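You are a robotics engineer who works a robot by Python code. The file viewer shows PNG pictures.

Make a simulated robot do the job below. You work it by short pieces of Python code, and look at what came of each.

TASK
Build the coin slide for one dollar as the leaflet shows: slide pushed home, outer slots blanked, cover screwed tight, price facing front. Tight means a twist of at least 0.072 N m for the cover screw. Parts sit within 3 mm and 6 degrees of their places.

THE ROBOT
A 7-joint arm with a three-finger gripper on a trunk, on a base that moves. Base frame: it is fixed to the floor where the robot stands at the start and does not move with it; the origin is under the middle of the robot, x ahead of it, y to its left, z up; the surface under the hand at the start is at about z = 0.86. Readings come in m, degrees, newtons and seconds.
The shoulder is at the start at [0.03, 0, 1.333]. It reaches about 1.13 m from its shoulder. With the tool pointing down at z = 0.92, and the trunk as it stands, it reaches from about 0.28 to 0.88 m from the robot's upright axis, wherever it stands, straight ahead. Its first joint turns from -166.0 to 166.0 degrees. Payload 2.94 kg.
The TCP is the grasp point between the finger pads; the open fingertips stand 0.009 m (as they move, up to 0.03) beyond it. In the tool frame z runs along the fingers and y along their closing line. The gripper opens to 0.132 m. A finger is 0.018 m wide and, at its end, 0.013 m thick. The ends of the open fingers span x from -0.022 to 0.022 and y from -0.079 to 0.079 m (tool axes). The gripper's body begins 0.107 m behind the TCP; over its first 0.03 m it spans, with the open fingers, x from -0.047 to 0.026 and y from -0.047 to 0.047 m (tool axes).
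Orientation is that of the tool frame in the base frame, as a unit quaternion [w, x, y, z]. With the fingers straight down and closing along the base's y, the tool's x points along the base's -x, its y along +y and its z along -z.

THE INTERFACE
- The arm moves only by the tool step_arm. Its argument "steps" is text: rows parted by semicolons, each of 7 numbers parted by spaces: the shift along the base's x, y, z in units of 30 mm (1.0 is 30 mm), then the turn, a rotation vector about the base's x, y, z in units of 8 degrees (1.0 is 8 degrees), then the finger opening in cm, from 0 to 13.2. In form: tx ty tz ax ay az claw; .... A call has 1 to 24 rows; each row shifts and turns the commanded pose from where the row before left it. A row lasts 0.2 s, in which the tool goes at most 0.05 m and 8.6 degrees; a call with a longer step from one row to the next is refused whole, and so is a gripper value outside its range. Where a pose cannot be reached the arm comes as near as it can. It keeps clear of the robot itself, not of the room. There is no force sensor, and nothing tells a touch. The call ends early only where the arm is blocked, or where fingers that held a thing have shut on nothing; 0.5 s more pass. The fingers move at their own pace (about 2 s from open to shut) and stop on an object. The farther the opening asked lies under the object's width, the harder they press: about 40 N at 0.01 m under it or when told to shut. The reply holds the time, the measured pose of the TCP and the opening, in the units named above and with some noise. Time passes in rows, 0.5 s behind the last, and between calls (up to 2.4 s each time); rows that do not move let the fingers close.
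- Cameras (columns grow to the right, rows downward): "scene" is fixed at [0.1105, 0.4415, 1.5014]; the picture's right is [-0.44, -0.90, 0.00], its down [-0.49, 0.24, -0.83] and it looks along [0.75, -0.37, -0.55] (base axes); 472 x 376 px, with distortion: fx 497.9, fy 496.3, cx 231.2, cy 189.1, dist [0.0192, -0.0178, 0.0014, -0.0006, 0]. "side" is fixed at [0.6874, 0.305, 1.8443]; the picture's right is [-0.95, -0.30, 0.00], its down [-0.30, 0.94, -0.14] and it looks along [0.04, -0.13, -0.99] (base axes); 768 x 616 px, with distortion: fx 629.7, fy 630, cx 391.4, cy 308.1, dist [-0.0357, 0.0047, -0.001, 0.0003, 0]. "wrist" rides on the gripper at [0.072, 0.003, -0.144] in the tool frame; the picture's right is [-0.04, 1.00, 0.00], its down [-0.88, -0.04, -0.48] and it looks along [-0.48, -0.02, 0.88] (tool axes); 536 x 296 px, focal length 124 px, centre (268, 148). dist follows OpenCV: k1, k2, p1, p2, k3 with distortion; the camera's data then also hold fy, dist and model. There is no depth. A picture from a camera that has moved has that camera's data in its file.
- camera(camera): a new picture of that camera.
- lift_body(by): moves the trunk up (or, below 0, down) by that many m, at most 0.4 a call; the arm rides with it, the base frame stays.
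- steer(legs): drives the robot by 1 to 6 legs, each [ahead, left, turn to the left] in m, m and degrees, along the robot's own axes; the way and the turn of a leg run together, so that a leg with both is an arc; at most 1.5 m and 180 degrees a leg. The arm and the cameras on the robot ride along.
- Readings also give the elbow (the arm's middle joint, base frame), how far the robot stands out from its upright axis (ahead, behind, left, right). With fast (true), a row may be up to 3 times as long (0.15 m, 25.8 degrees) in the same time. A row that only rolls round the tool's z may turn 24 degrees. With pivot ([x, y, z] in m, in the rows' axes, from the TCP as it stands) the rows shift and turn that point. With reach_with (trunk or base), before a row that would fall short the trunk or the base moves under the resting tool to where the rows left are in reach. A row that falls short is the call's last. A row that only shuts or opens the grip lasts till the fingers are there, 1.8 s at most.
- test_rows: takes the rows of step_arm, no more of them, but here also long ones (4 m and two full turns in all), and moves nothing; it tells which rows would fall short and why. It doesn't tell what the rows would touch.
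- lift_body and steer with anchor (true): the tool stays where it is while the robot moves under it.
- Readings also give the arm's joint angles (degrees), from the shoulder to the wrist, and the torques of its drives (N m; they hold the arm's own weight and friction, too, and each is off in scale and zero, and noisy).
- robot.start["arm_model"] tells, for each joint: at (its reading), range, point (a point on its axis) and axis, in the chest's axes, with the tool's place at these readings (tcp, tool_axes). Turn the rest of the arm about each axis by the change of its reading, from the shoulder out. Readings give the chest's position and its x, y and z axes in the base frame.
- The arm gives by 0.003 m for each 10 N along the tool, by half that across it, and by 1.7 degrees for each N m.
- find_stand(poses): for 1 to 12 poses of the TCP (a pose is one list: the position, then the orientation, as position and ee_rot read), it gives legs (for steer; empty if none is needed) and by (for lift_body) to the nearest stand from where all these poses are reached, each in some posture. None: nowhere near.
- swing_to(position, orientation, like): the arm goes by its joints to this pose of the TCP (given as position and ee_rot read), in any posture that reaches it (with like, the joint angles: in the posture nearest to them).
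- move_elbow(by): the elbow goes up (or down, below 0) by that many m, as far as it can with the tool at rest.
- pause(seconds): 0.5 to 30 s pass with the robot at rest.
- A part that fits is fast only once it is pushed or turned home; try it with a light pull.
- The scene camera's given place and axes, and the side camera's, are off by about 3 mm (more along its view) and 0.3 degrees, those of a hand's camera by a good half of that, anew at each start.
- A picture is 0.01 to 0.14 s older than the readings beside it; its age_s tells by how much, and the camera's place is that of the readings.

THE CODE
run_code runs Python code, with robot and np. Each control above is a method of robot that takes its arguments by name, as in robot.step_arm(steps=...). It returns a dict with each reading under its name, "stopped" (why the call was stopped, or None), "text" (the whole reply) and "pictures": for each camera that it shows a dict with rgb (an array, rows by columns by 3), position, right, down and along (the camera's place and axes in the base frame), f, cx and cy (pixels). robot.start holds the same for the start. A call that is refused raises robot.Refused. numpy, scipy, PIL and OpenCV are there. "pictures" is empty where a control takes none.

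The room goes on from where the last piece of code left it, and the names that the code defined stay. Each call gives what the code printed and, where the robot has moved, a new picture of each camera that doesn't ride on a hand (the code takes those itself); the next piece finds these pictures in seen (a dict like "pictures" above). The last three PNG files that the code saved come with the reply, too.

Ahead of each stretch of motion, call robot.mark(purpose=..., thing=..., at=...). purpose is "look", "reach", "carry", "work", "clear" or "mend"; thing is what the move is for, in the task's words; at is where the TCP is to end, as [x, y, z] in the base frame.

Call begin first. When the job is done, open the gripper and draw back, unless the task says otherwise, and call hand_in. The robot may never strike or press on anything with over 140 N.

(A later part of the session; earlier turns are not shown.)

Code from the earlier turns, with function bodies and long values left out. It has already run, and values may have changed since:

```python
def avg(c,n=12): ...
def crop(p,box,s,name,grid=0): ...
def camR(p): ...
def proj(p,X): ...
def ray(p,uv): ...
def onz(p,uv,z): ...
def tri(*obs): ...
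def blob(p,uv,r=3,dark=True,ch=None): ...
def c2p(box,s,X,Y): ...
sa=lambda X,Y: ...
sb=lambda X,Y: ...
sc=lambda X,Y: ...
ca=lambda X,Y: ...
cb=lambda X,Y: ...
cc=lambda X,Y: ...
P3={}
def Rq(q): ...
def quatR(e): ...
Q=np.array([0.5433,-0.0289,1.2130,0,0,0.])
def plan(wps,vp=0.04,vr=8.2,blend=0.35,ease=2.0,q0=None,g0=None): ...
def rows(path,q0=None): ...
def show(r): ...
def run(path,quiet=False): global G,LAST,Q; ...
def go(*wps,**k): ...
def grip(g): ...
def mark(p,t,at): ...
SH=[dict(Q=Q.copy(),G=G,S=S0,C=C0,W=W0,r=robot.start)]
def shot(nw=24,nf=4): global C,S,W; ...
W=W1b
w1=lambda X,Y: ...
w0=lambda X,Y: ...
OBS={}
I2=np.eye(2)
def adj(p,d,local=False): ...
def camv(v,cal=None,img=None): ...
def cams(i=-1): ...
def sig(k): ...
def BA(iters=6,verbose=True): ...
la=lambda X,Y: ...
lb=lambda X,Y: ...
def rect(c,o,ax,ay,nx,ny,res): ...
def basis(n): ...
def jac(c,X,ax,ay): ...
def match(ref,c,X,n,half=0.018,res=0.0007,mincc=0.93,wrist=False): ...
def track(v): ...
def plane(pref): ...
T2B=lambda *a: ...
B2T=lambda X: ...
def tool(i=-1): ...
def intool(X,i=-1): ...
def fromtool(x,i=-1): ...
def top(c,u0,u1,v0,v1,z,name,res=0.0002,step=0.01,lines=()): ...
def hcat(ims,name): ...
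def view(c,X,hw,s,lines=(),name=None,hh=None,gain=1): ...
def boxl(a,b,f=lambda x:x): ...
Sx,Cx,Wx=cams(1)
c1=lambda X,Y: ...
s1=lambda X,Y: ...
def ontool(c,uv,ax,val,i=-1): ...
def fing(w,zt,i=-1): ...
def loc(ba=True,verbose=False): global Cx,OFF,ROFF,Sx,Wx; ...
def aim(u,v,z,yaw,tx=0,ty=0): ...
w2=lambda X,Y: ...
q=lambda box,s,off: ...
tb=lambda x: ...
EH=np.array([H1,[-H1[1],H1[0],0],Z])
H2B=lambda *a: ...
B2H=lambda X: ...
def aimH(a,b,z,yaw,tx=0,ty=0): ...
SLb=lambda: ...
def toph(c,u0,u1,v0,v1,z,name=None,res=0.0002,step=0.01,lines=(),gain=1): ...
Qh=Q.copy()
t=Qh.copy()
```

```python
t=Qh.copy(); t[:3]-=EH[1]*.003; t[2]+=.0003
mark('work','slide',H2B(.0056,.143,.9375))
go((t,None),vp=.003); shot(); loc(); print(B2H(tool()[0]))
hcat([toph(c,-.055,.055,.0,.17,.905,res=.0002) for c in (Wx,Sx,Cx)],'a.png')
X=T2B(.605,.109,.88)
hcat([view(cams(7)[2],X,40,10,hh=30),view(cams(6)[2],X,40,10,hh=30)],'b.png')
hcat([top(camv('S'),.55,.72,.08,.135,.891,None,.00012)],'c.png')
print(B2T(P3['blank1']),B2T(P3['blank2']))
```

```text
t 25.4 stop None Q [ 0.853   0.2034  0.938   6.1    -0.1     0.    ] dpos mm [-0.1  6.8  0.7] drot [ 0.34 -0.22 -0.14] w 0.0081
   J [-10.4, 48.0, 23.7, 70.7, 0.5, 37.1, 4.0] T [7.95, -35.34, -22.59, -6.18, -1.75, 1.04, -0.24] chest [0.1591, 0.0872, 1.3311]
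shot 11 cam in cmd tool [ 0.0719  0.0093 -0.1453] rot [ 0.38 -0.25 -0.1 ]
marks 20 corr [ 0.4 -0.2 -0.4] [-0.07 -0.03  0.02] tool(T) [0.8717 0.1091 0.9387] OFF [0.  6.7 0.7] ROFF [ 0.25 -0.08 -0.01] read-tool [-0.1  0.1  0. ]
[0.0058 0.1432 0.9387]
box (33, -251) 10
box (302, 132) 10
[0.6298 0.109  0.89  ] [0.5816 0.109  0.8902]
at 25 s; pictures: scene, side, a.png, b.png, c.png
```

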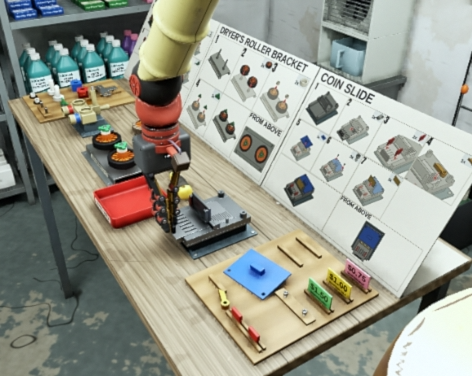

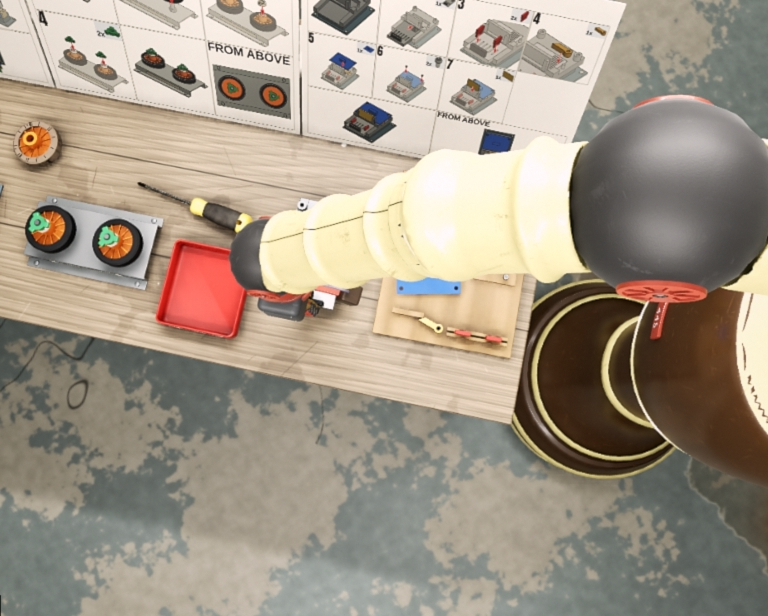

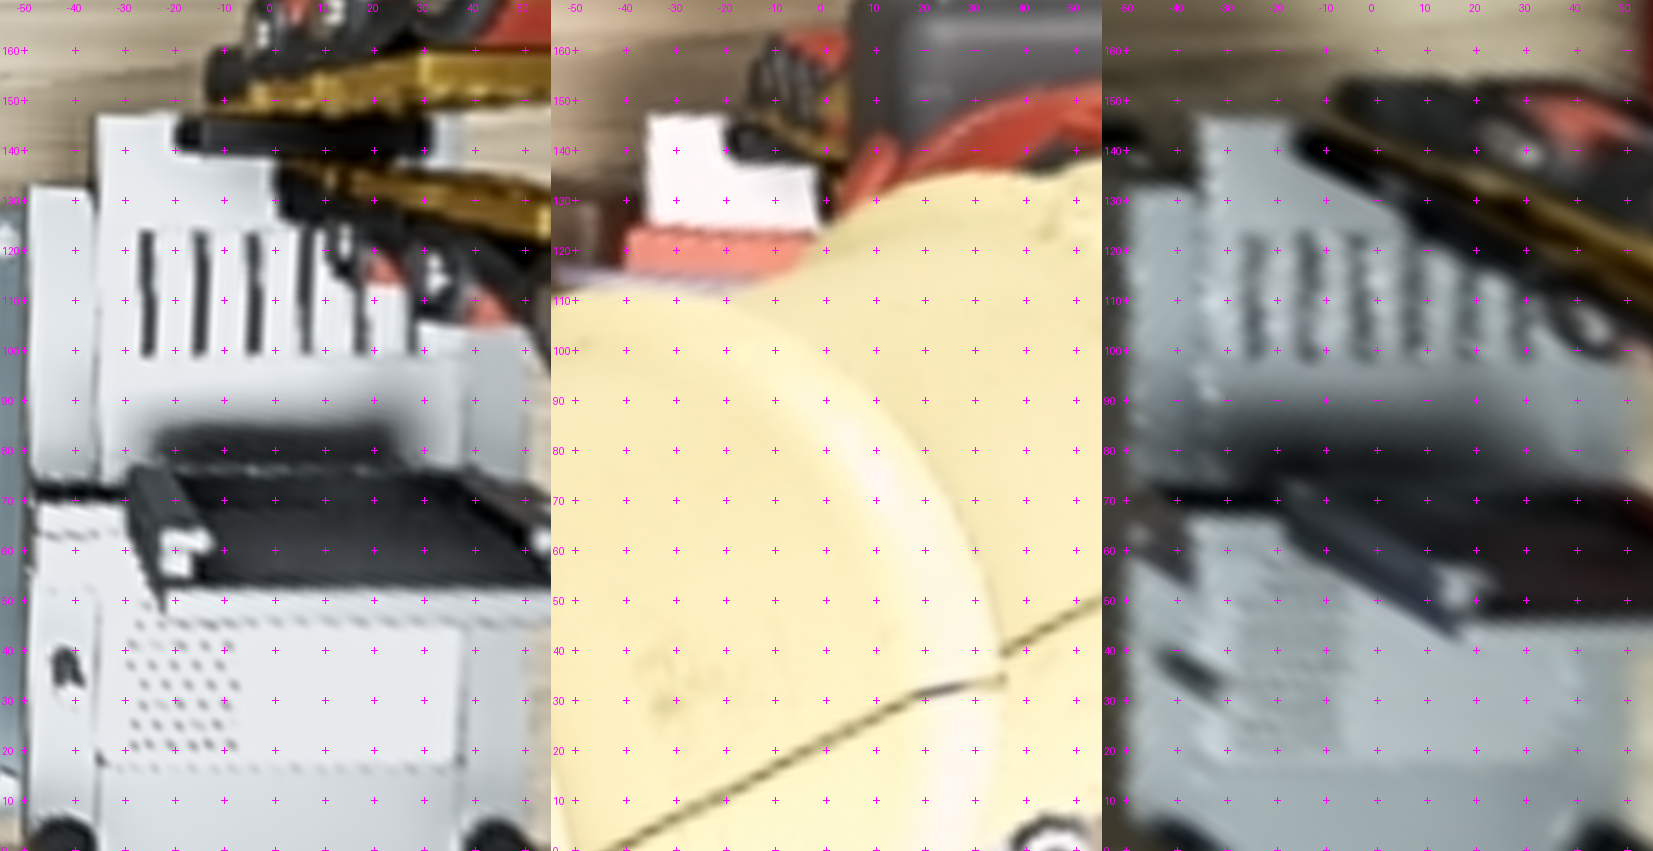

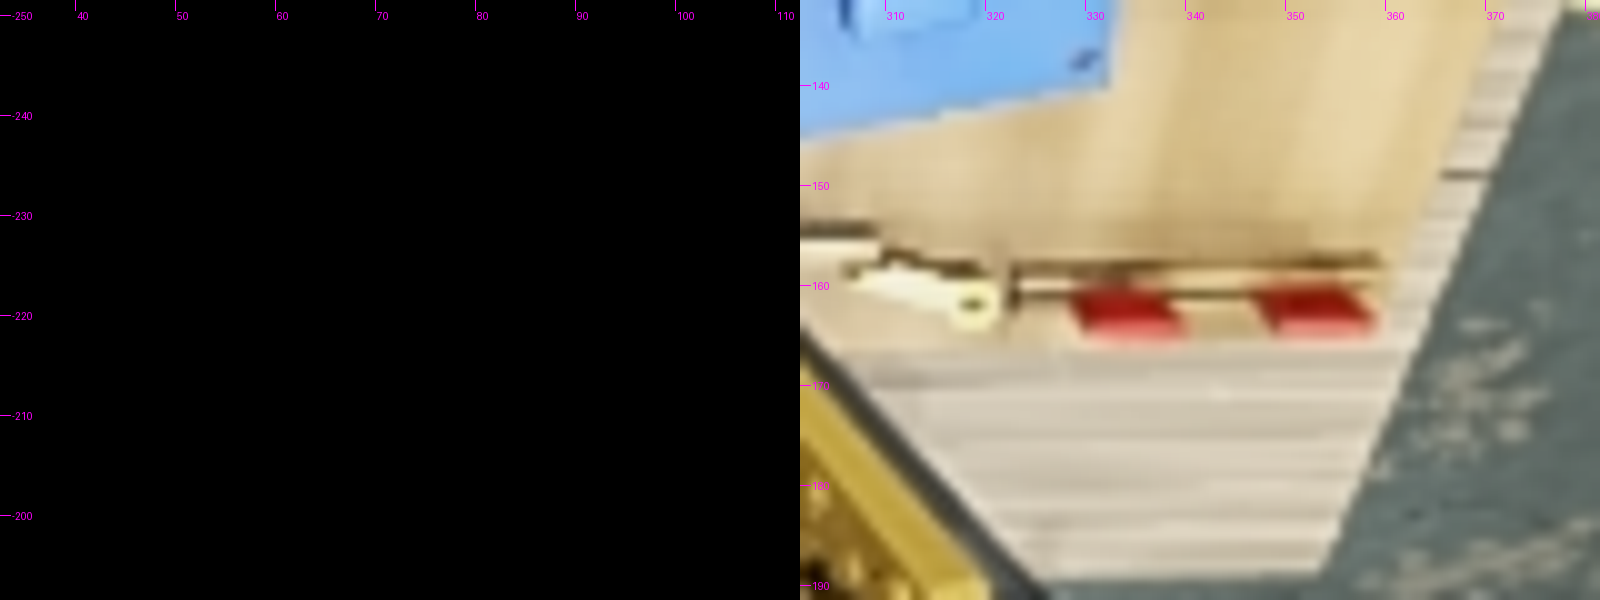

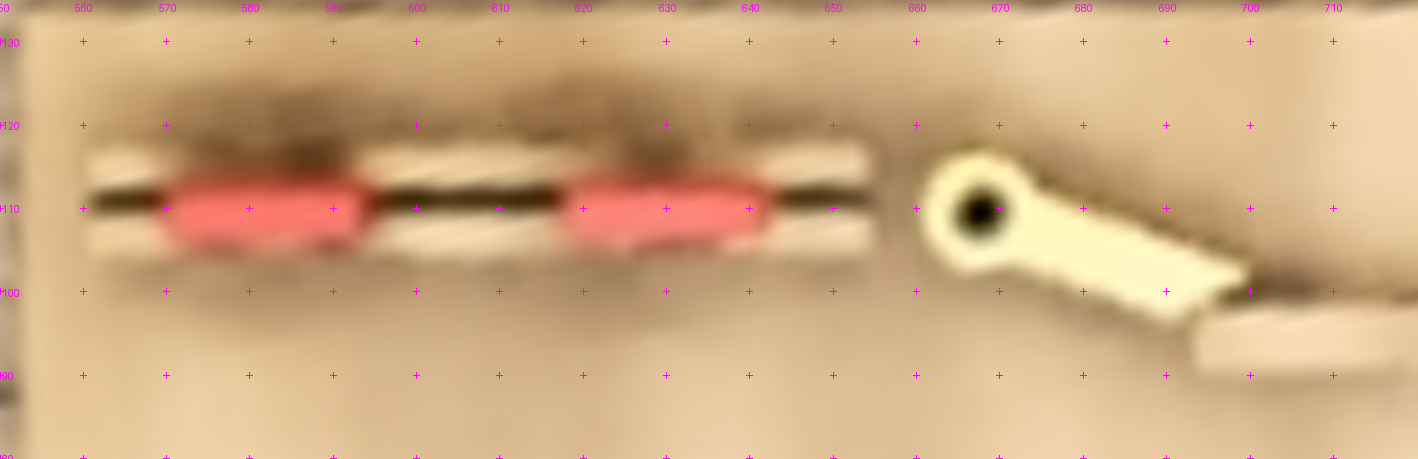

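```python
OFF=np.array([.0005,.001,0.])
t=Q.copy(); t[:3]+=EH[1]*.004
mark('clear','slide',t+[0,0,.035,0,0,0])
run([(t,2.0),(t,2.0),(t,2.0)])
t2=t.copy(); t2[2]+=.038; t2[:3]+=EH[1]*.001
mark('reach','blank',T2B(.6298,.109,.908))
go((t2,None,.015),(aim(.665,.109,.965,6.7),None),(aim(.6298,.109,.927,6.7),None,.02)); shot(); loc()
X=T2B(.63,.109,.89)
hcat([view(Cx,X,25,11),view(Sx,X,25,11),view(Wx,X,25,11)],'a.png')
hcat([toph(c,-.055,.055,.0,.17,.905,res=.0002) for c in (Sx,Cx)],'b.png')
crop(W,(170,70,330,190),9,'c.png',10)
```

```text
t 27.1 stop None Q [ 0.8526  0.2073  0.938   6.1    -0.1     0.    ] dpos mm [ 1.7 -0.   0.1] drot [-0.26  0.21 -0.03] w 0.0204
   J [-10.6, 48.3, 23.5, 70.4, -0.3, 37.6, 4.9] T [-0.09, -35.57, -23.76, -7.79, 0.18, -0.21, -0.2] chest [0.1592, 0.0842, 1.3329]
t 30.1 stop None Q [0.6123 0.1807 0.927  6.7    0.     0.    ] dpos mm [ 0.2 -0.4  2. ] drot [-0.11 -0.12 -0.28] w 0.0204
   J [-12.7, 24.3, 40.5, 103.3, -0.4, 11.6, 6.7] T [-0.83, -24.58, -18.34, -2.42, 0.2, -0.3, -0.26] chest [0.1553, 0.0834, 1.3315]
shot 12 cam in cmd tool [ 0.073   0.0019 -0.147 ] rot [-0.08 -0.19 -0.28]
marks 4 corr [ 0.3  0.4 -0.7] [0.09 0.01 0.02] tool(T) [0.6285 0.1069 0.9289] OFF [-0.5 -1.2  1.9] ROFF [-0.05  0.02 -0.19] read-tool [0.7 0.8 0.1]
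box (211, 286) 11
box (437, 307) 11
box (244, 109) 11
at 30 s; pictures: scene, side, a.png, b.png, c.png
```

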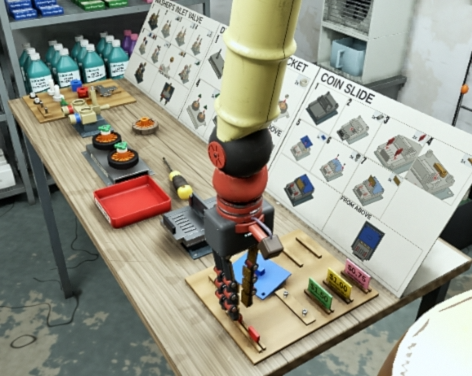

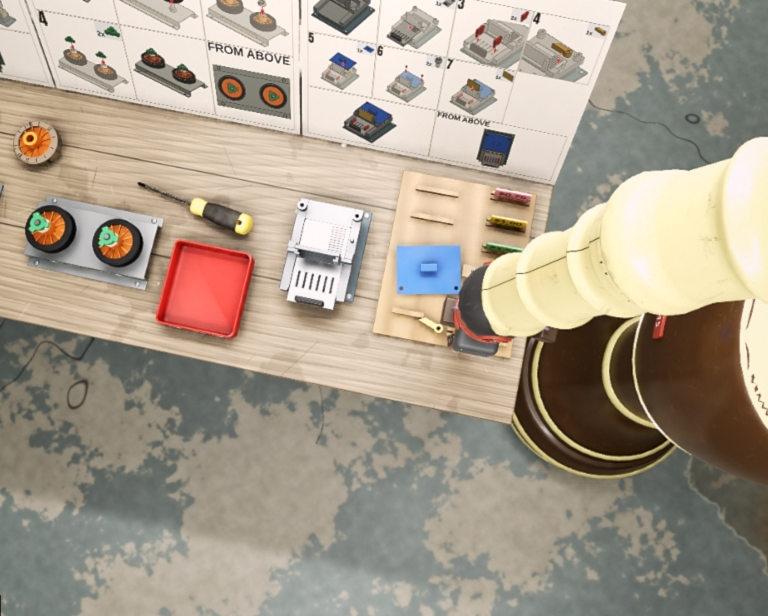

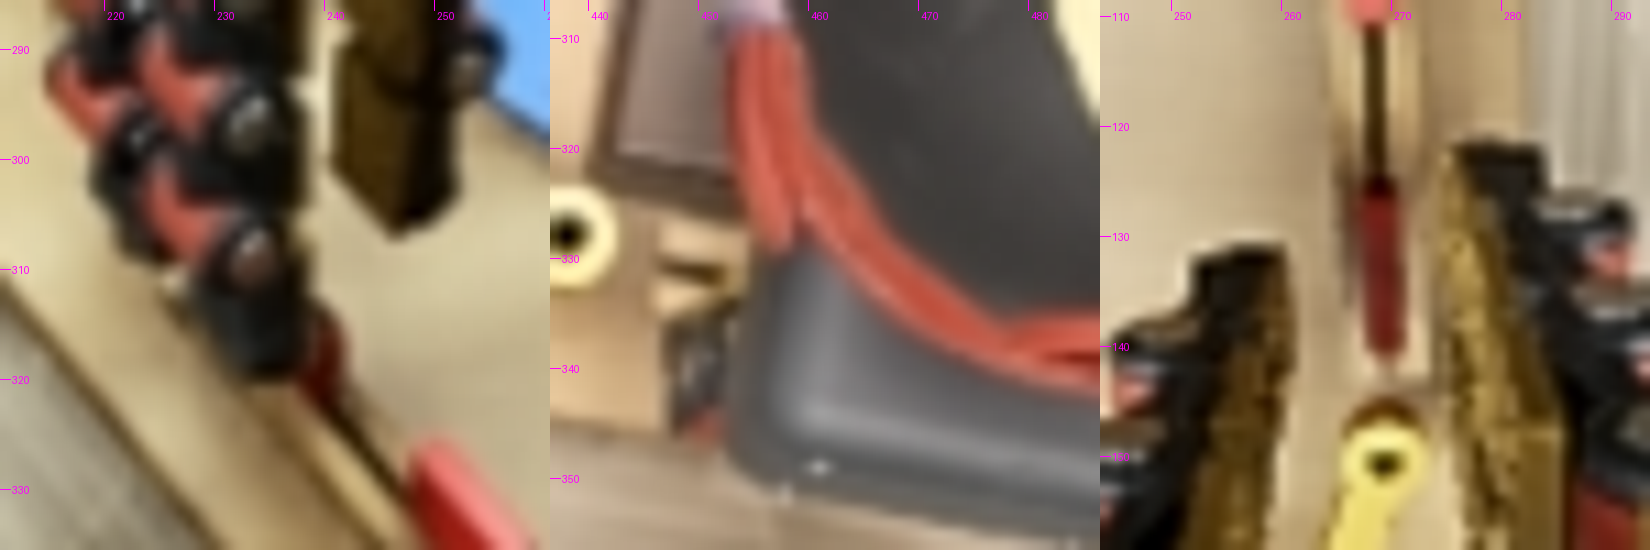

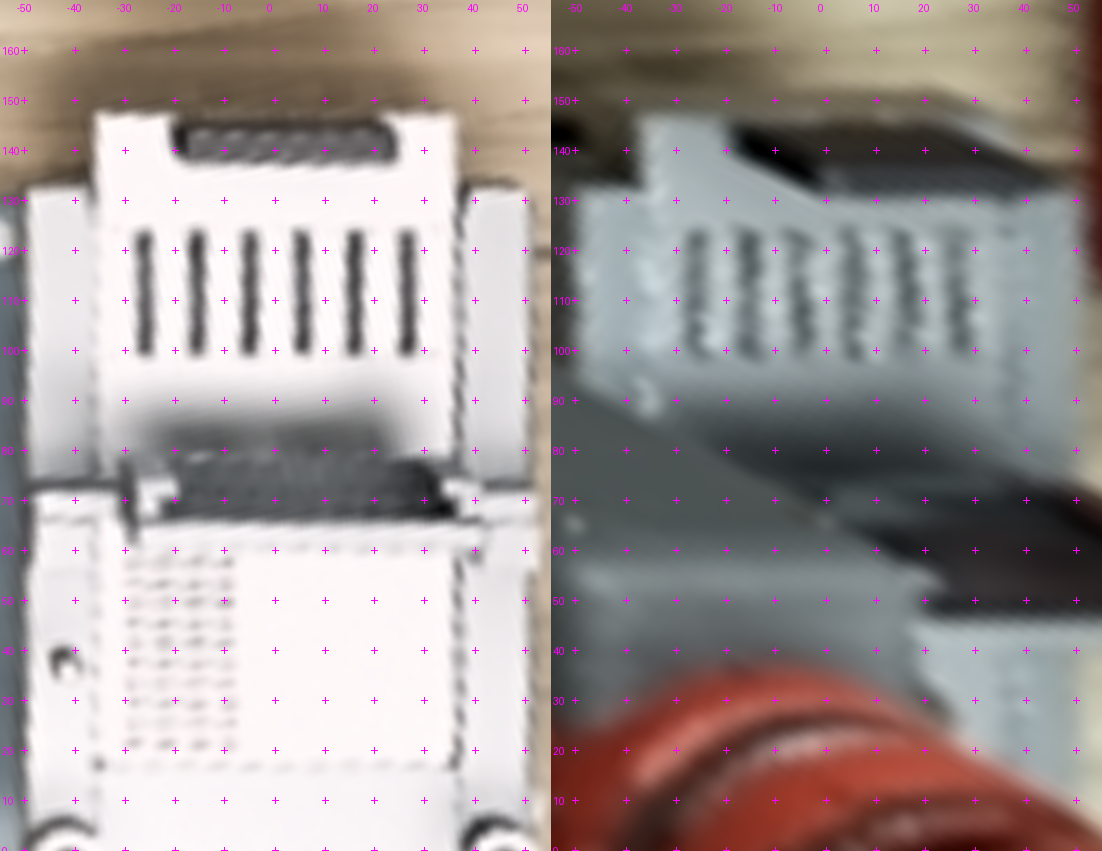

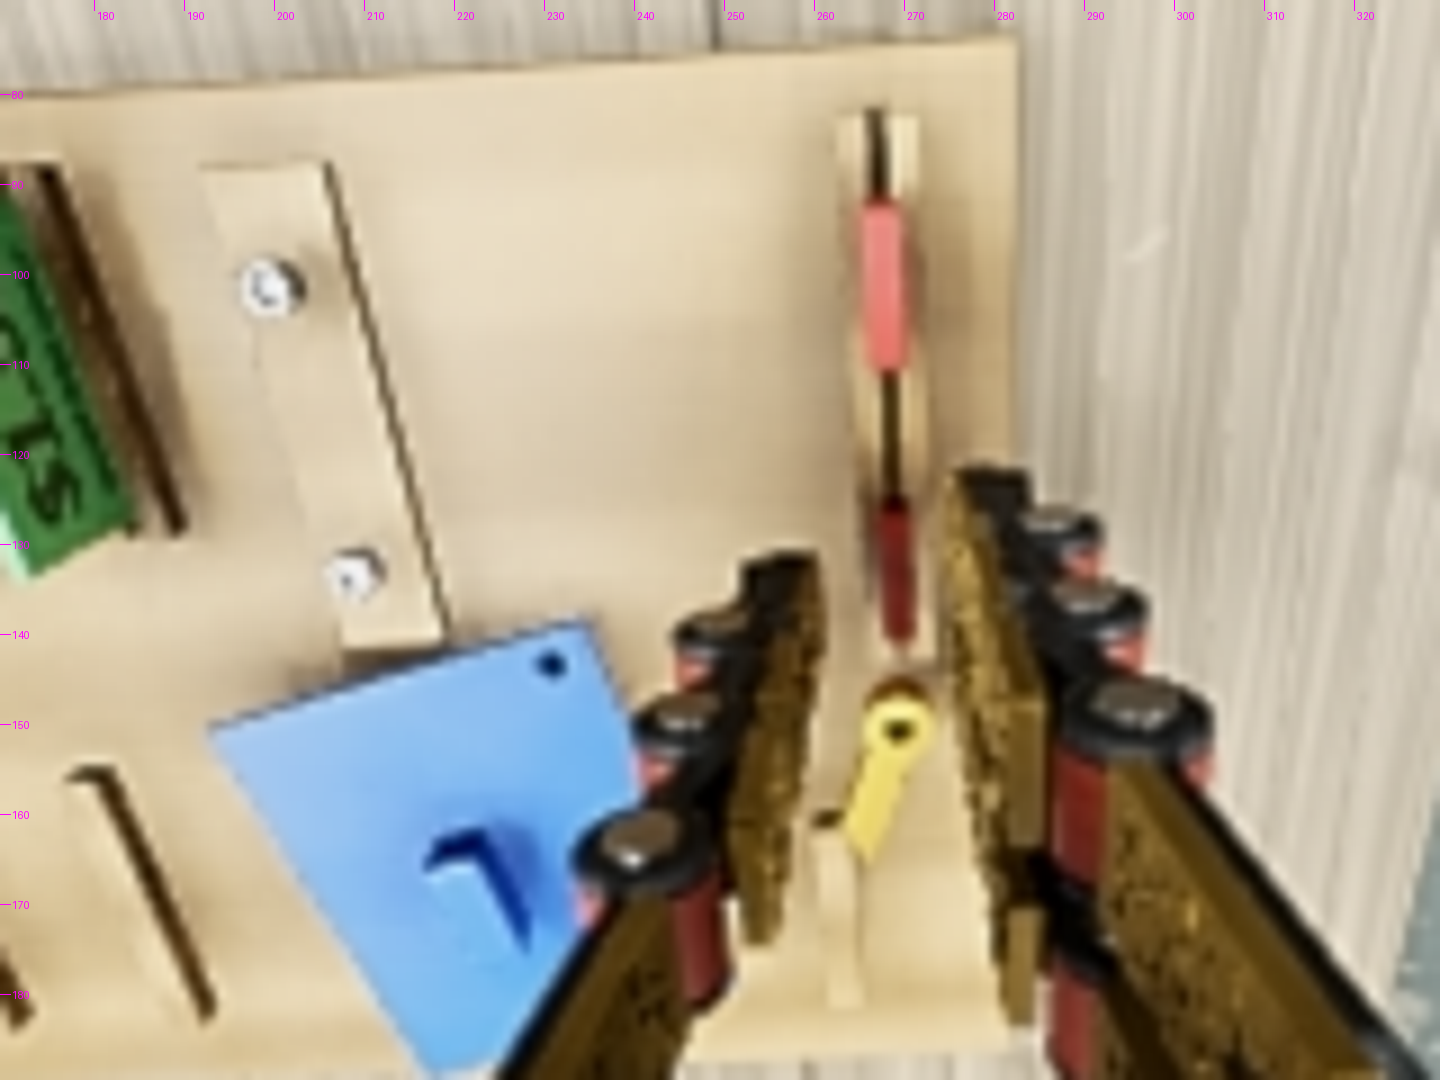

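```python
def addobs(f,i=-1,s=.35,**d):
    i%=len(SH)
    for k,v in d.items(): OBS[i,k]=(f(*v),I2/s)
addobs(q((170,70),9,0),scr1=(349,577),scr2=(265,290),covH2=(551,664),covC2=(586,618),covC3=(207,729),pawlH=(898,731),pawlT=(871,865),boardB=(1018,38),blank2=(884,288),blank1=(897,577))
loc()
for k in ['blank1','blank2','scr1','scr2','pawlH','pawlT']: print(k,B2T(P3[k]),proj(Wx,P3[k])-OBS[12,k][0])
b=B2T(P3['blank1']); print(intool(P3['blank1']))
print('pads',ontool(Wx,q((170,70),9,0)(945,468),0,.022),ontool(Wx,q((170,70),9,0)(820,553),0,.009))
go((aim(b[0],b[1],.9085,6.8),None),vp=.01); grip(0); shot(); loc()
X=T2B(.63,.109,.885)
hcat([view(Cx,X,25,11,gain=1.3),view(Wx,X,25,11,gain=1.3)],'a.png')
```

```text
marks 3 corr [ 0.3  0.5 -0.7] [ 0.07 -0.    0.01] tool(T) [0.6286 0.107  0.9289] OFF [-0.5 -1.1  1.9] ROFF [-0.07  0.   -0.2 ] read-tool [0.7 0.7 0.1]
blank1 [0.6294 0.1089 0.8898] [0.001  0.2128]
blank2 [0.5812 0.1089 0.8903] [0.0016 0.0973]
scr1 [0.6282 0.0085 0.8794] [ 0.4823 -0.1699]
scr2 [0.5781 0.0082 0.8792] [ 0.4189 -0.0425]
pawlH [0.6667 0.1079 0.878 ] [ 0.1269 -0.0905]
pawlT [0.6994 0.1007 0.8783] [ 0.1121 -0.0649]
[-0.0009  0.0019  0.039 ]
pads [0.022  0.0101 0.0277] [ 0.009  -0.0103  0.0272]
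t 31.1 stop None Q [0.6129 0.1827 0.9066 6.8    0.     0.    ] dpos mm [ 0.7 -0.7  1.7] drot [-0.11 -0.01 -0.49] w 0.0204
   J [-13.1, 26.9, 41.3, 101.4, -0.4, 10.1, 7.1] T [-0.78, -25.36, -18.26, -2.11, 0.04, -0.2, -0.16] chest [0.1556, 0.0836, 1.3315]
t 32.5 stop None Q [0.6129 0.1827 0.9066 6.8    0.     0.    ] dpos mm [ 0.6 -1.   1.4] drot [-0.23 -0.01 -0.49] w 0.006
   J [-13.1, 27.0, 41.3, 101.3, -0.7, 10.2, 7.3] T [-0.52, -25.12, -18.08, -2.27, 0.08, -0.33, -0.23] chest [0.1555, 0.0835, 1.3315]
shot 13 cam in cmd tool [ 0.072   0.0036 -0.145 ] rot [-0.15 -0.08 -0.43]
marks 5 corr [-0.2  0.2  0.1] [-0.02  0.03  0.06] tool(T) [0.6294 0.1098 0.9071] OFF [-0.6 -0.2  0.5] ROFF [-0.23  0.15 -0.3 ] read-tool [ 1.2 -0.8  0.9]
box (211, 288) 11
box (242, 113) 11
at 33 s; pictures: scene, side, a.png
```

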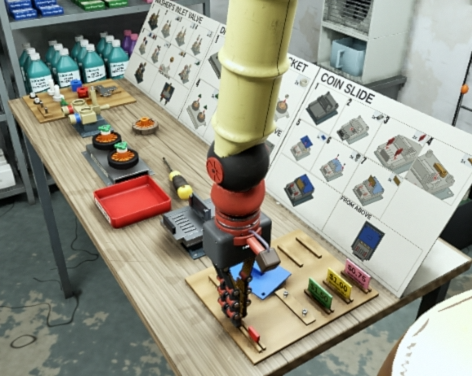

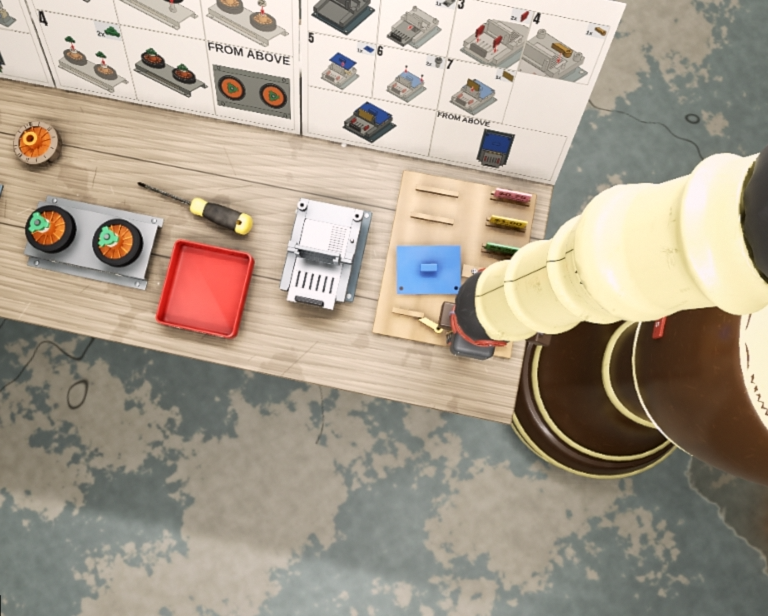

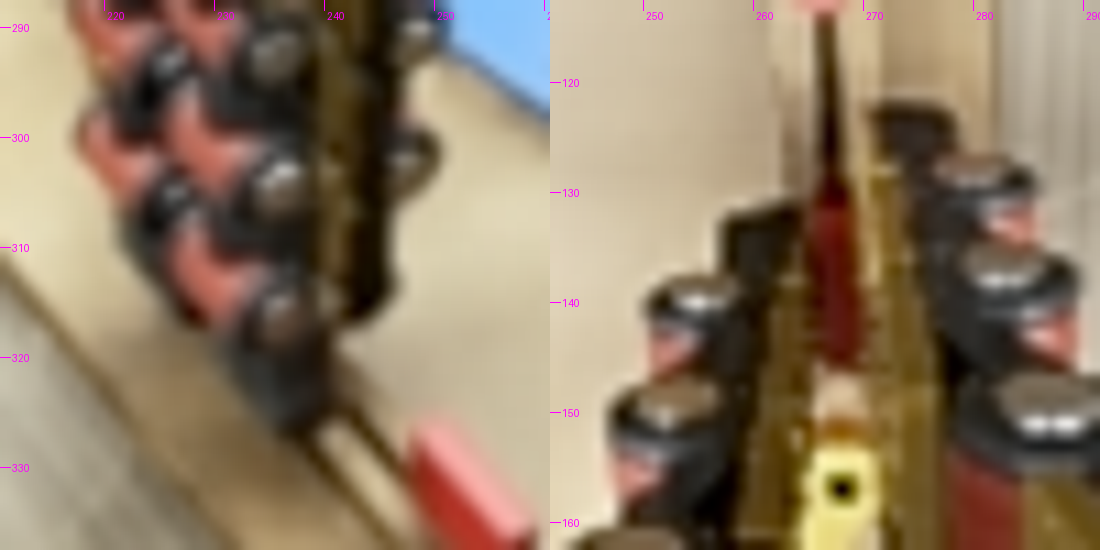

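```python
up=Q.copy(); up[2]+=.035
OFF=np.array([.0005,0,0.]); mark('carry','blank',H2B(.0265,.1115,.937))
go((up,None,.014),(aim(.70,.10,.98,35),None),(aimH(.0265,.1115,.98,96),None),(aimH(.0265,.1115,.953,96),None,.014),blend=.45); shot(); loc(); print(B2H(tool()[0]))
BL=lambda:boxl([-.012,-.001,.0175],[.012,.001,.0415],fromtool)
X=H2B(.0265,.1115,.91)
hcat([view(Cx,X,25,11,gain=1.3),view(Sx,X,25,11,gain=1.3),view(Wx,X,25,11,gain=1.3)],'a.png')
crop(W,(220,40,350,170),9,'b.png',10)
hcat([view(Cx,X,25,11,BL(),gain=1.3),view(Sx,X,25,11,BL(),gain=1.3),view(Wx,X,25,11,BL(),gain=1.3)],'c.png')
```

```text
t 36.4 stop None Q [ 0.8765  0.1807  0.953  96.      0.      0.    ] dpos mm [0.6 1.1 0.7] drot [-0.07 -0.25 -0.16] w 0.006
   J [-8.0, 48.8, 23.0, 67.1, 0.1, 40.5, -87.7] T [-0.19, -35.82, -24.34, -8.42, 0.13, -0.17, -0.21] chest [0.1583, 0.0836, 1.3322]
shot 14 cam in cmd tool [ 0.0717  0.0035 -0.145 ] rot [ 0.18 -0.12 -0.25]
marks 16 corr [-0.1  0.   0.3] [-0.01 -0.04  0.05] tool(T) [0.8917 0.0774 0.9539] OFF [0.1 0.1 0.9] ROFF [-0.03 -0.22 -0.13] read-tool [ 0.5  0.9 -0.2]
[0.0261 0.1117 0.9539]
box (152, 189) 11
box (271, 252) 11
box (242, 107) 11
box (152, 189) 11
box (271, 252) 11
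box (242, 107) 11
at 36 s; pictures: scene, side, a.png, b.png, c.png
```

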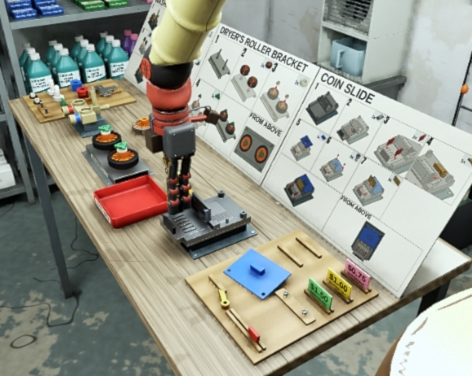

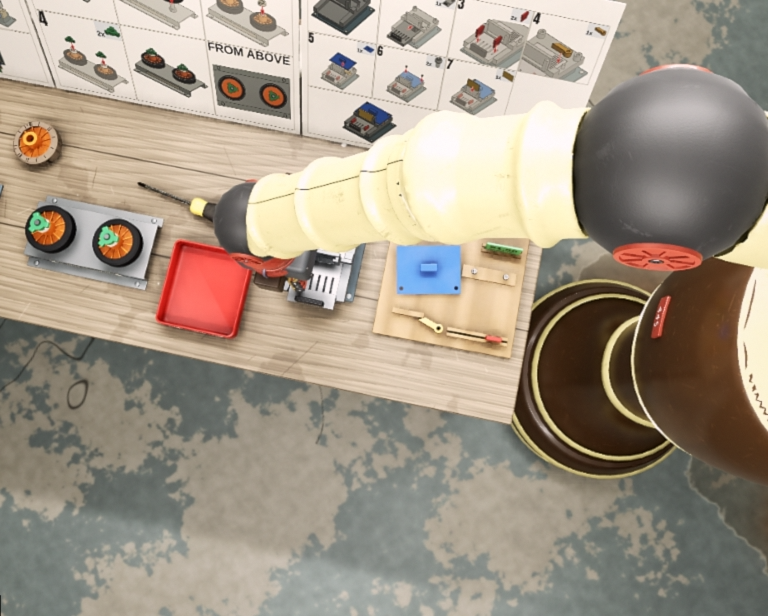

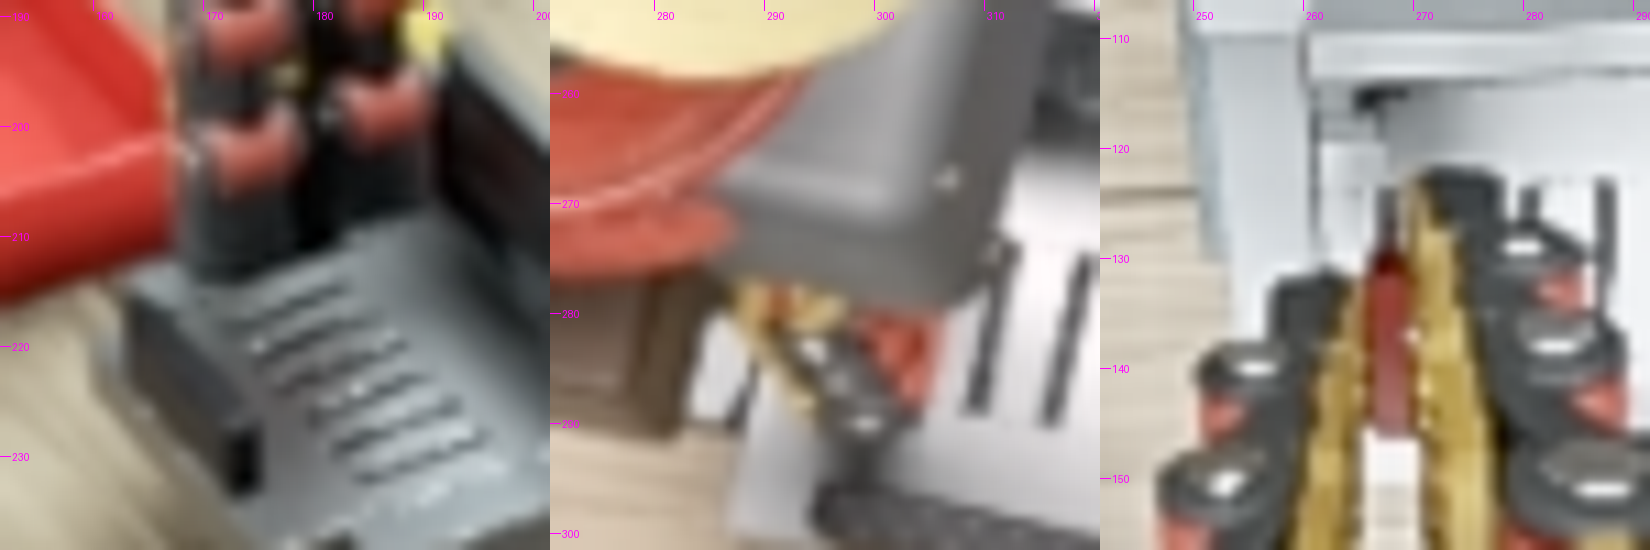

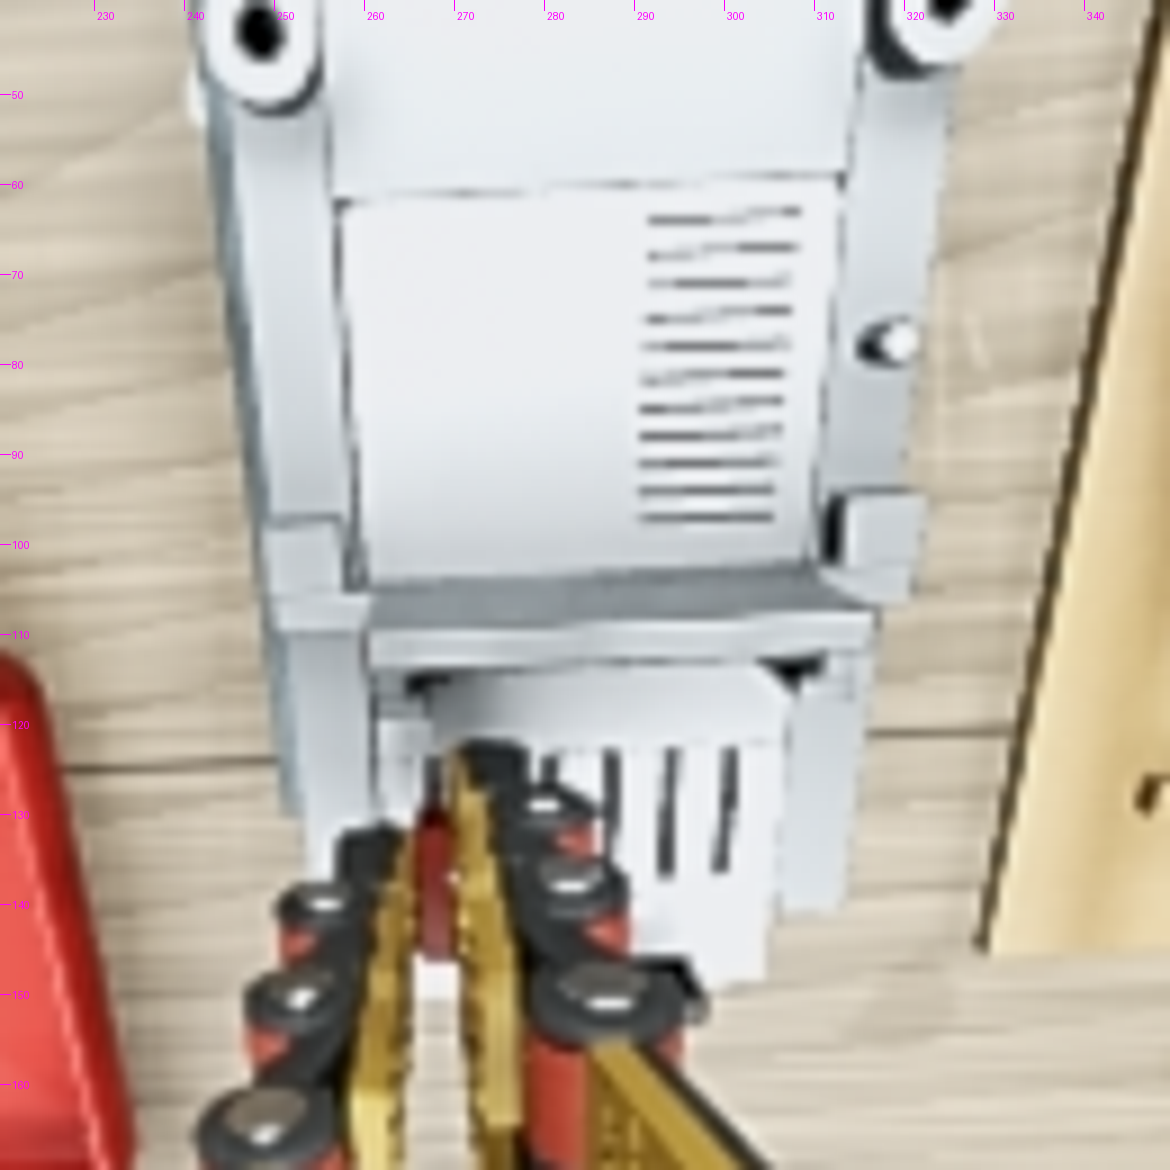

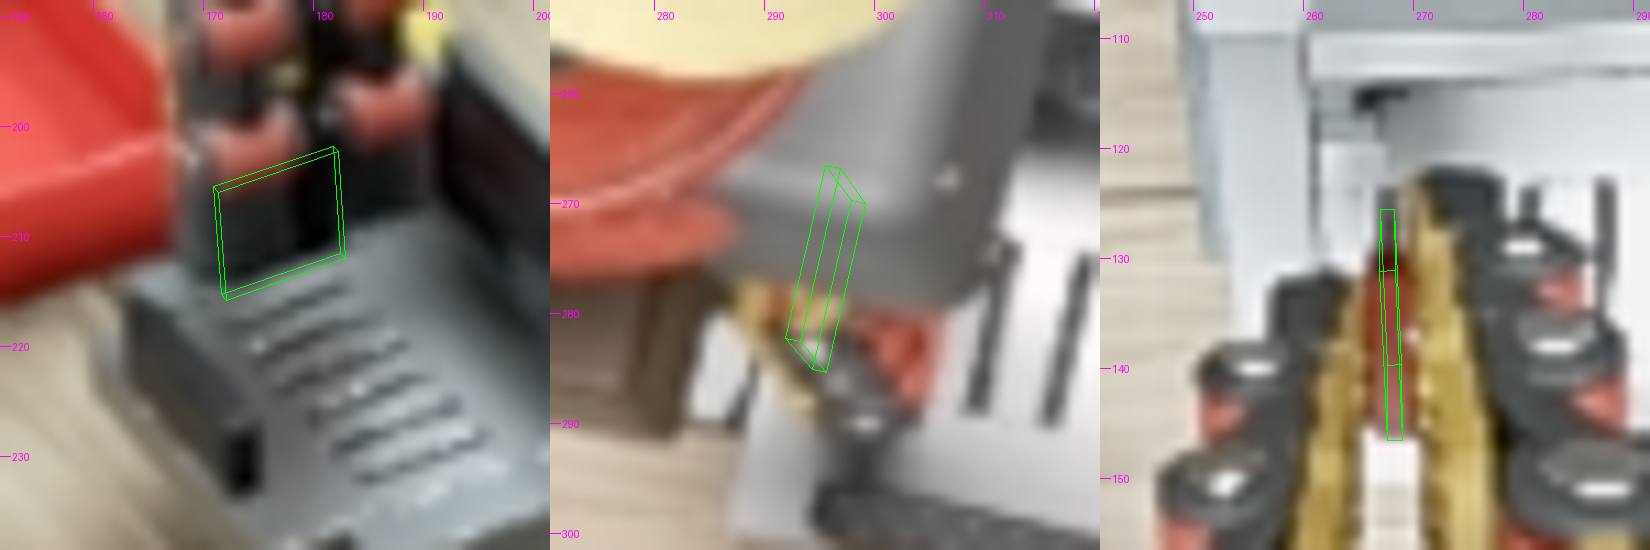

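```python
def autoobs(names,i=-1):
    i%=len(SH); c=camv(i)
    for k,r,dark in names:
        p=proj(c,P3[k]); uv=blob(c,p,r,dark); OBS[i,k]=(uv,I2/.15); print(k,(uv-p).round(2))
addobs(q((220,40),9,0),pin=(899,341),pocketL=(337,200),pocketR=(846,172),railFRo=(842,910))
autoobs([('bossL',4,True),('bossR',4,True)])
for k in('bossL','bossR'): OBS['S',k]=(OBS['S',k][0],I2/.12)
loc()
for k in ['bossL','bossR','pin','pocketL','pocketR','railFRo']: print(k,B2H(P3[k]),proj(Wx,P3[k])-OBS[14,k][0])
def linex(c,y0,y1,x,hw=3,ch=(1/3,1/3,1/3)):
    g=(c['rgbf'][y0:y1+1]@np.array(ch)).mean(0); x0=int(round(x)); xs=np.arange(x0-hw,x0+hw+1); w=np.clip(min(g[xs[0]],g[xs[-1]])-g[xs],0,None); return np.array([(w*xs).sum()/w.sum(),(y0+y1)/2])
for x,y0,y1 in [(300.5,124,128),(294,124,128),(287.5,124,128),(299.7,131,135),(293.6,131,135)]: print(B2H(onz(Wx,linex(Wx,y0,y1,x),.905)))
print(Wx['rgbf'][123:147,263:273,1].round(0))
print(B2H(fromtool([0,0,.0415])),proj(Wx,fromtool([0,0,.0175])))
t=Q.copy(); t[2]-=.0115
go((t,None),vp=.004)
```

```text
bossL [-0.06 -0.22]
bossR [ 0.68 -0.19]
marks 19 corr [-0.   0.1  0.3] [-0.03 -0.04  0.04] tool(T) [0.8918 0.0774 0.9538] OFF [0.2 0.2 0.8] ROFF [-0.05 -0.22 -0.14] read-tool [ 0.4  0.9 -0.1]
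bossL [0.0435 0.0001 0.917 ] [0.0256 0.0481]
bossR [-0.0427  0.0001  0.9166] [-0.0762  0.0104]
pin [-0.0425  0.0382  0.916 ] [0.1486 0.0772]
pocketL [0.0362 0.0169 0.9056] [-0.0377  0.0763]
pocketR [-0.0355  0.0169  0.9057] [ 0.0063 -0.0215]
railFRo [-0.0498  0.1324  0.9044] [-0.051  -0.0814]
[-0.0264  0.1053  0.905 ]
[-0.0158  0.1048  0.905 ]
[-0.0054  0.1043  0.905 ]
[-0.0261  0.1173  0.905 ]
[-0.0157  0.1168  0.905 ]
[[201. 188. 178. 176. 161. 158. 138. 101.  49.  32.]
 [199. 177. 161. 189. 105.  84. 114. 106.  68.  39.]
 [205. 192. 181. 190.  92.  72. 126. 109.  95.  45.]
 [209. 200. 192. 198.  90.  63. 117. 100. 111.  48.]
 [214. 206. 200. 209.  87.  45. 112.  94. 128.  80.]
 [216. 215. 207. 206.  84.  50. 126.  97. 160. 160.]
 [221. 222. 217. 164.  59.  34.  92.  92. 159. 161.]
 [227. 234. 228. 102.  16.  10.  37.  82. 139. 145.]
 [138. 196. 206.  79.   8.  12.  23.  69. 115. 130.]
 [ 47.  81. 112.  50.  40.  44.  39.  51. 104. 132.]
 [ 35.  51. 101.  51.  46.  46.  46.  64. 104. 134.]
 [ 41.  74.  96.  46.  43.  43.  45.  69. 107. 137.]
 [ 51. 105.  90.  41.  43.  43.  46.  77. 122. 138.]
 [ 48. 104.  88.  45.  47.  45.  53.  93. 105. 140.]
 [ 67. 106.  89.  41.  49.  46.  83. 171. 127. 160.]
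 [130. 133. 101.  42.  53.  51.  58. 110. 155. 174.]
 [108. 111. 122.  65.  60.  57.  54.  72. 140. 163.]
 [104. 105. 107.  53.  67.  64.  59.  58. 131. 131.]
 [119. 105.  94.  44.  72.  72.  71.  77. 164. 140.]
 [118. 110. 132.  69.  78.  78.  76.  82. 186. 148.]
 [120. 108. 113.  65.  84.  84.  83.  58. 117. 124.]
 [118.  96.  85.  53.  83.  88.  89.  62. 118.  95.]
 [119.  88.  88.  99.  83.  86.  88.  65. 150. 114.]
 [120.  78. 111. 211. 130. 112. 116.  93.  81. 112.]]
[0.0264 0.1117 0.9123] [268.0115 139.0848]
t 37.4 stop None Q [ 0.8765  0.1807  0.9415 96.      0.      0.    ] dpos mm [0.9 1.4 4.7] drot [ 0.1  -0.4  -0.16] w 0.006
   J [-8.0, 49.6, 23.1, 66.6, 0.2, 39.9, -87.9] T [0.3, -32.74, -22.15, -7.05, -0.15, -0.32, -0.17] chest [0.1563, 0.0836, 1.3324]
at 37 s; pictures: scene, side
```

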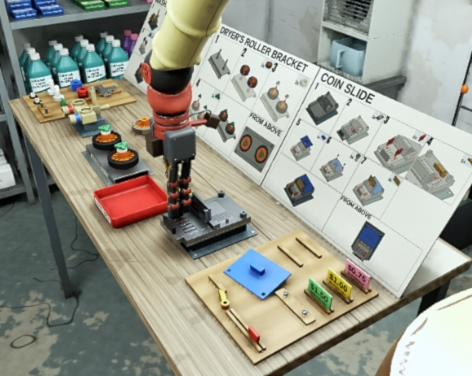

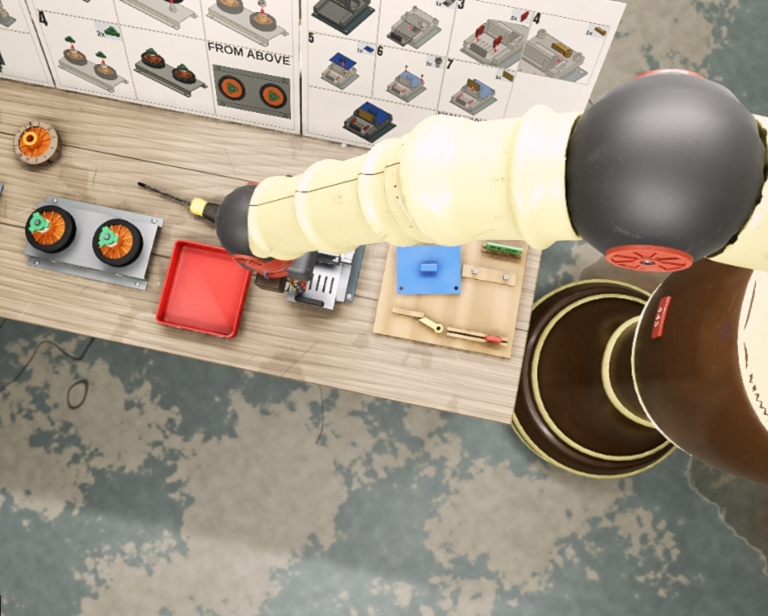

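```python
shot(40); loc(); autoobs([('bossL',4,True),('bossR',4,True)]); loc(); print(B2H(tool()[0]),B2H(fromtool([0,0,.0415])))
X=H2B(.0265,.1115,.91)
SLOT=boxl([.0252,.099,.905],[.0278,.124,.905],H2B)[:1]
hcat([view(Cx,X,16,17,gain=1.6),view(Wx,X,16,17,gain=1.3),view(Wx,X,16,17,SLOT+BL(),gain=1.3)],'a.png')
for x,y0,y1 in [(301.5,125,129),(295,125,129),(288.5,125,128),(300.7,132,136),(294.3,132,136)]: print(B2H(onz(Wx,linex(Wx,y0,y1,x),.905)))
print(Wx['rgbf'][121:134,263:273,1].round(0)); print(Wx['rgbf'][121:134,263:273,0].round(0))
hcat([view(camv('C'),P3['blank2']-[0,0,.01],16,17,gain=1.3),view(cams(13)[2],P3['blank2']-[0,0,.01],16,17,gain=1.),view(Wx,P3['blank2']-[0,0,.01],20,14,gain=1.)],'b.png')
```

```text
shot 15 cam in cmd tool [ 0.0727  0.0034 -0.1475] rot [ 0.2  -0.27 -0.23]
marks 15 corr [-0.2  0.4  0.6] [ 0.05 -0.03  0.  ] tool(T) [0.8921 0.077  0.9453] OFF [ 0.5 -0.1  3.8] ROFF [ 0.05 -0.36 -0.15] read-tool [0.4 1.5 0.9]
bossL [-0.03 -0.03]
bossR [-0.07 -0.02]
marks 16 corr [-0.3  0.5  0.6] [ 0.05 -0.03  0.  ] tool(T) [0.8921 0.077  0.9453] OFF [ 0.5 -0.1  3.8] ROFF [ 0.04 -0.36 -0.16] read-tool [0.4 1.5 0.9]
[0.0265 0.1114 0.9453] [0.0268 0.1114 0.9038]
box (161, 198) 17
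box (252, 118) 17
box (252, 118) 17
[-0.0262  0.1038  0.905 ]
[-0.0159  0.1034  0.905 ]
[-0.0053  0.1021  0.905 ]
[-0.0263  0.1154  0.905 ]
[-0.0153  0.1149  0.905 ]
[[178. 169. 170. 174. 124.  75.  76.  72.  71.  84.]
 [175. 157. 143. 140. 125.  93.  95.  93.  58.  41.]
 [178. 158. 140. 138. 127. 100. 103.  99.  46.  31.]
 [182. 160. 145. 145. 132. 107. 102. 108.  67.  35.]
 [184. 158. 144. 144. 132. 108. 100. 105.  89.  40.]
 [163. 166. 129. 122.  63.  37.  54.  88. 102.  42.]
 [178. 164. 146. 149.  60.  24.  70.  85. 116.  70.]
 [183. 172. 157. 156.  63.  62. 138.  95. 145. 145.]
 [193. 183. 173. 111.  35.  24.  64.  87. 158. 160.]
 [204. 193. 179.  73.   8.   4.  22.  80. 134. 139.]
 [114. 133. 143.  54.   9.  12.  22.  64. 102. 117.]
 [ 37.  52.  88.  44.  42.  45.  41.  49.  93. 121.]
 [ 32.  42.  91.  50.  46.  46.  46.  62.  96. 126.]]
[[172. 162. 164. 168. 118.  71.  74.  71.  69.  81.]
 [169. 151. 137. 134. 120.  90.  97.  97.  61.  40.]
 [172. 152. 135. 133. 122. 100. 109. 109.  54.  33.]
 [177. 154. 140. 140. 128. 108. 110. 123.  79.  40.]
 [179. 153. 140. 140. 129. 110. 110. 122. 105.  48.]
 [158. 162. 125. 119.  65.  42.  66. 106. 121.  54.]
 [174. 160. 142. 148.  66.  34.  83. 103. 138.  87.]
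 [178. 167. 154. 160.  76.  79. 155. 114. 168. 167.]
 [188. 178. 172. 121.  58.  52.  88. 111. 184. 185.]
 [200. 191. 183.  93.  44.  46.  59. 109. 161. 166.]
 [112. 136. 158.  89.  62.  70.  72. 101. 131. 146.]
 [ 38.  62. 115.  96. 113. 120. 104.  93. 125. 150.]
 [ 36.  58. 127. 111. 127. 131. 118. 112. 131. 156.]]
box (237, 319) 17
box (249, 86) 17
box (422, 115) 14
at 37 s; pictures: a.png, b.png
```

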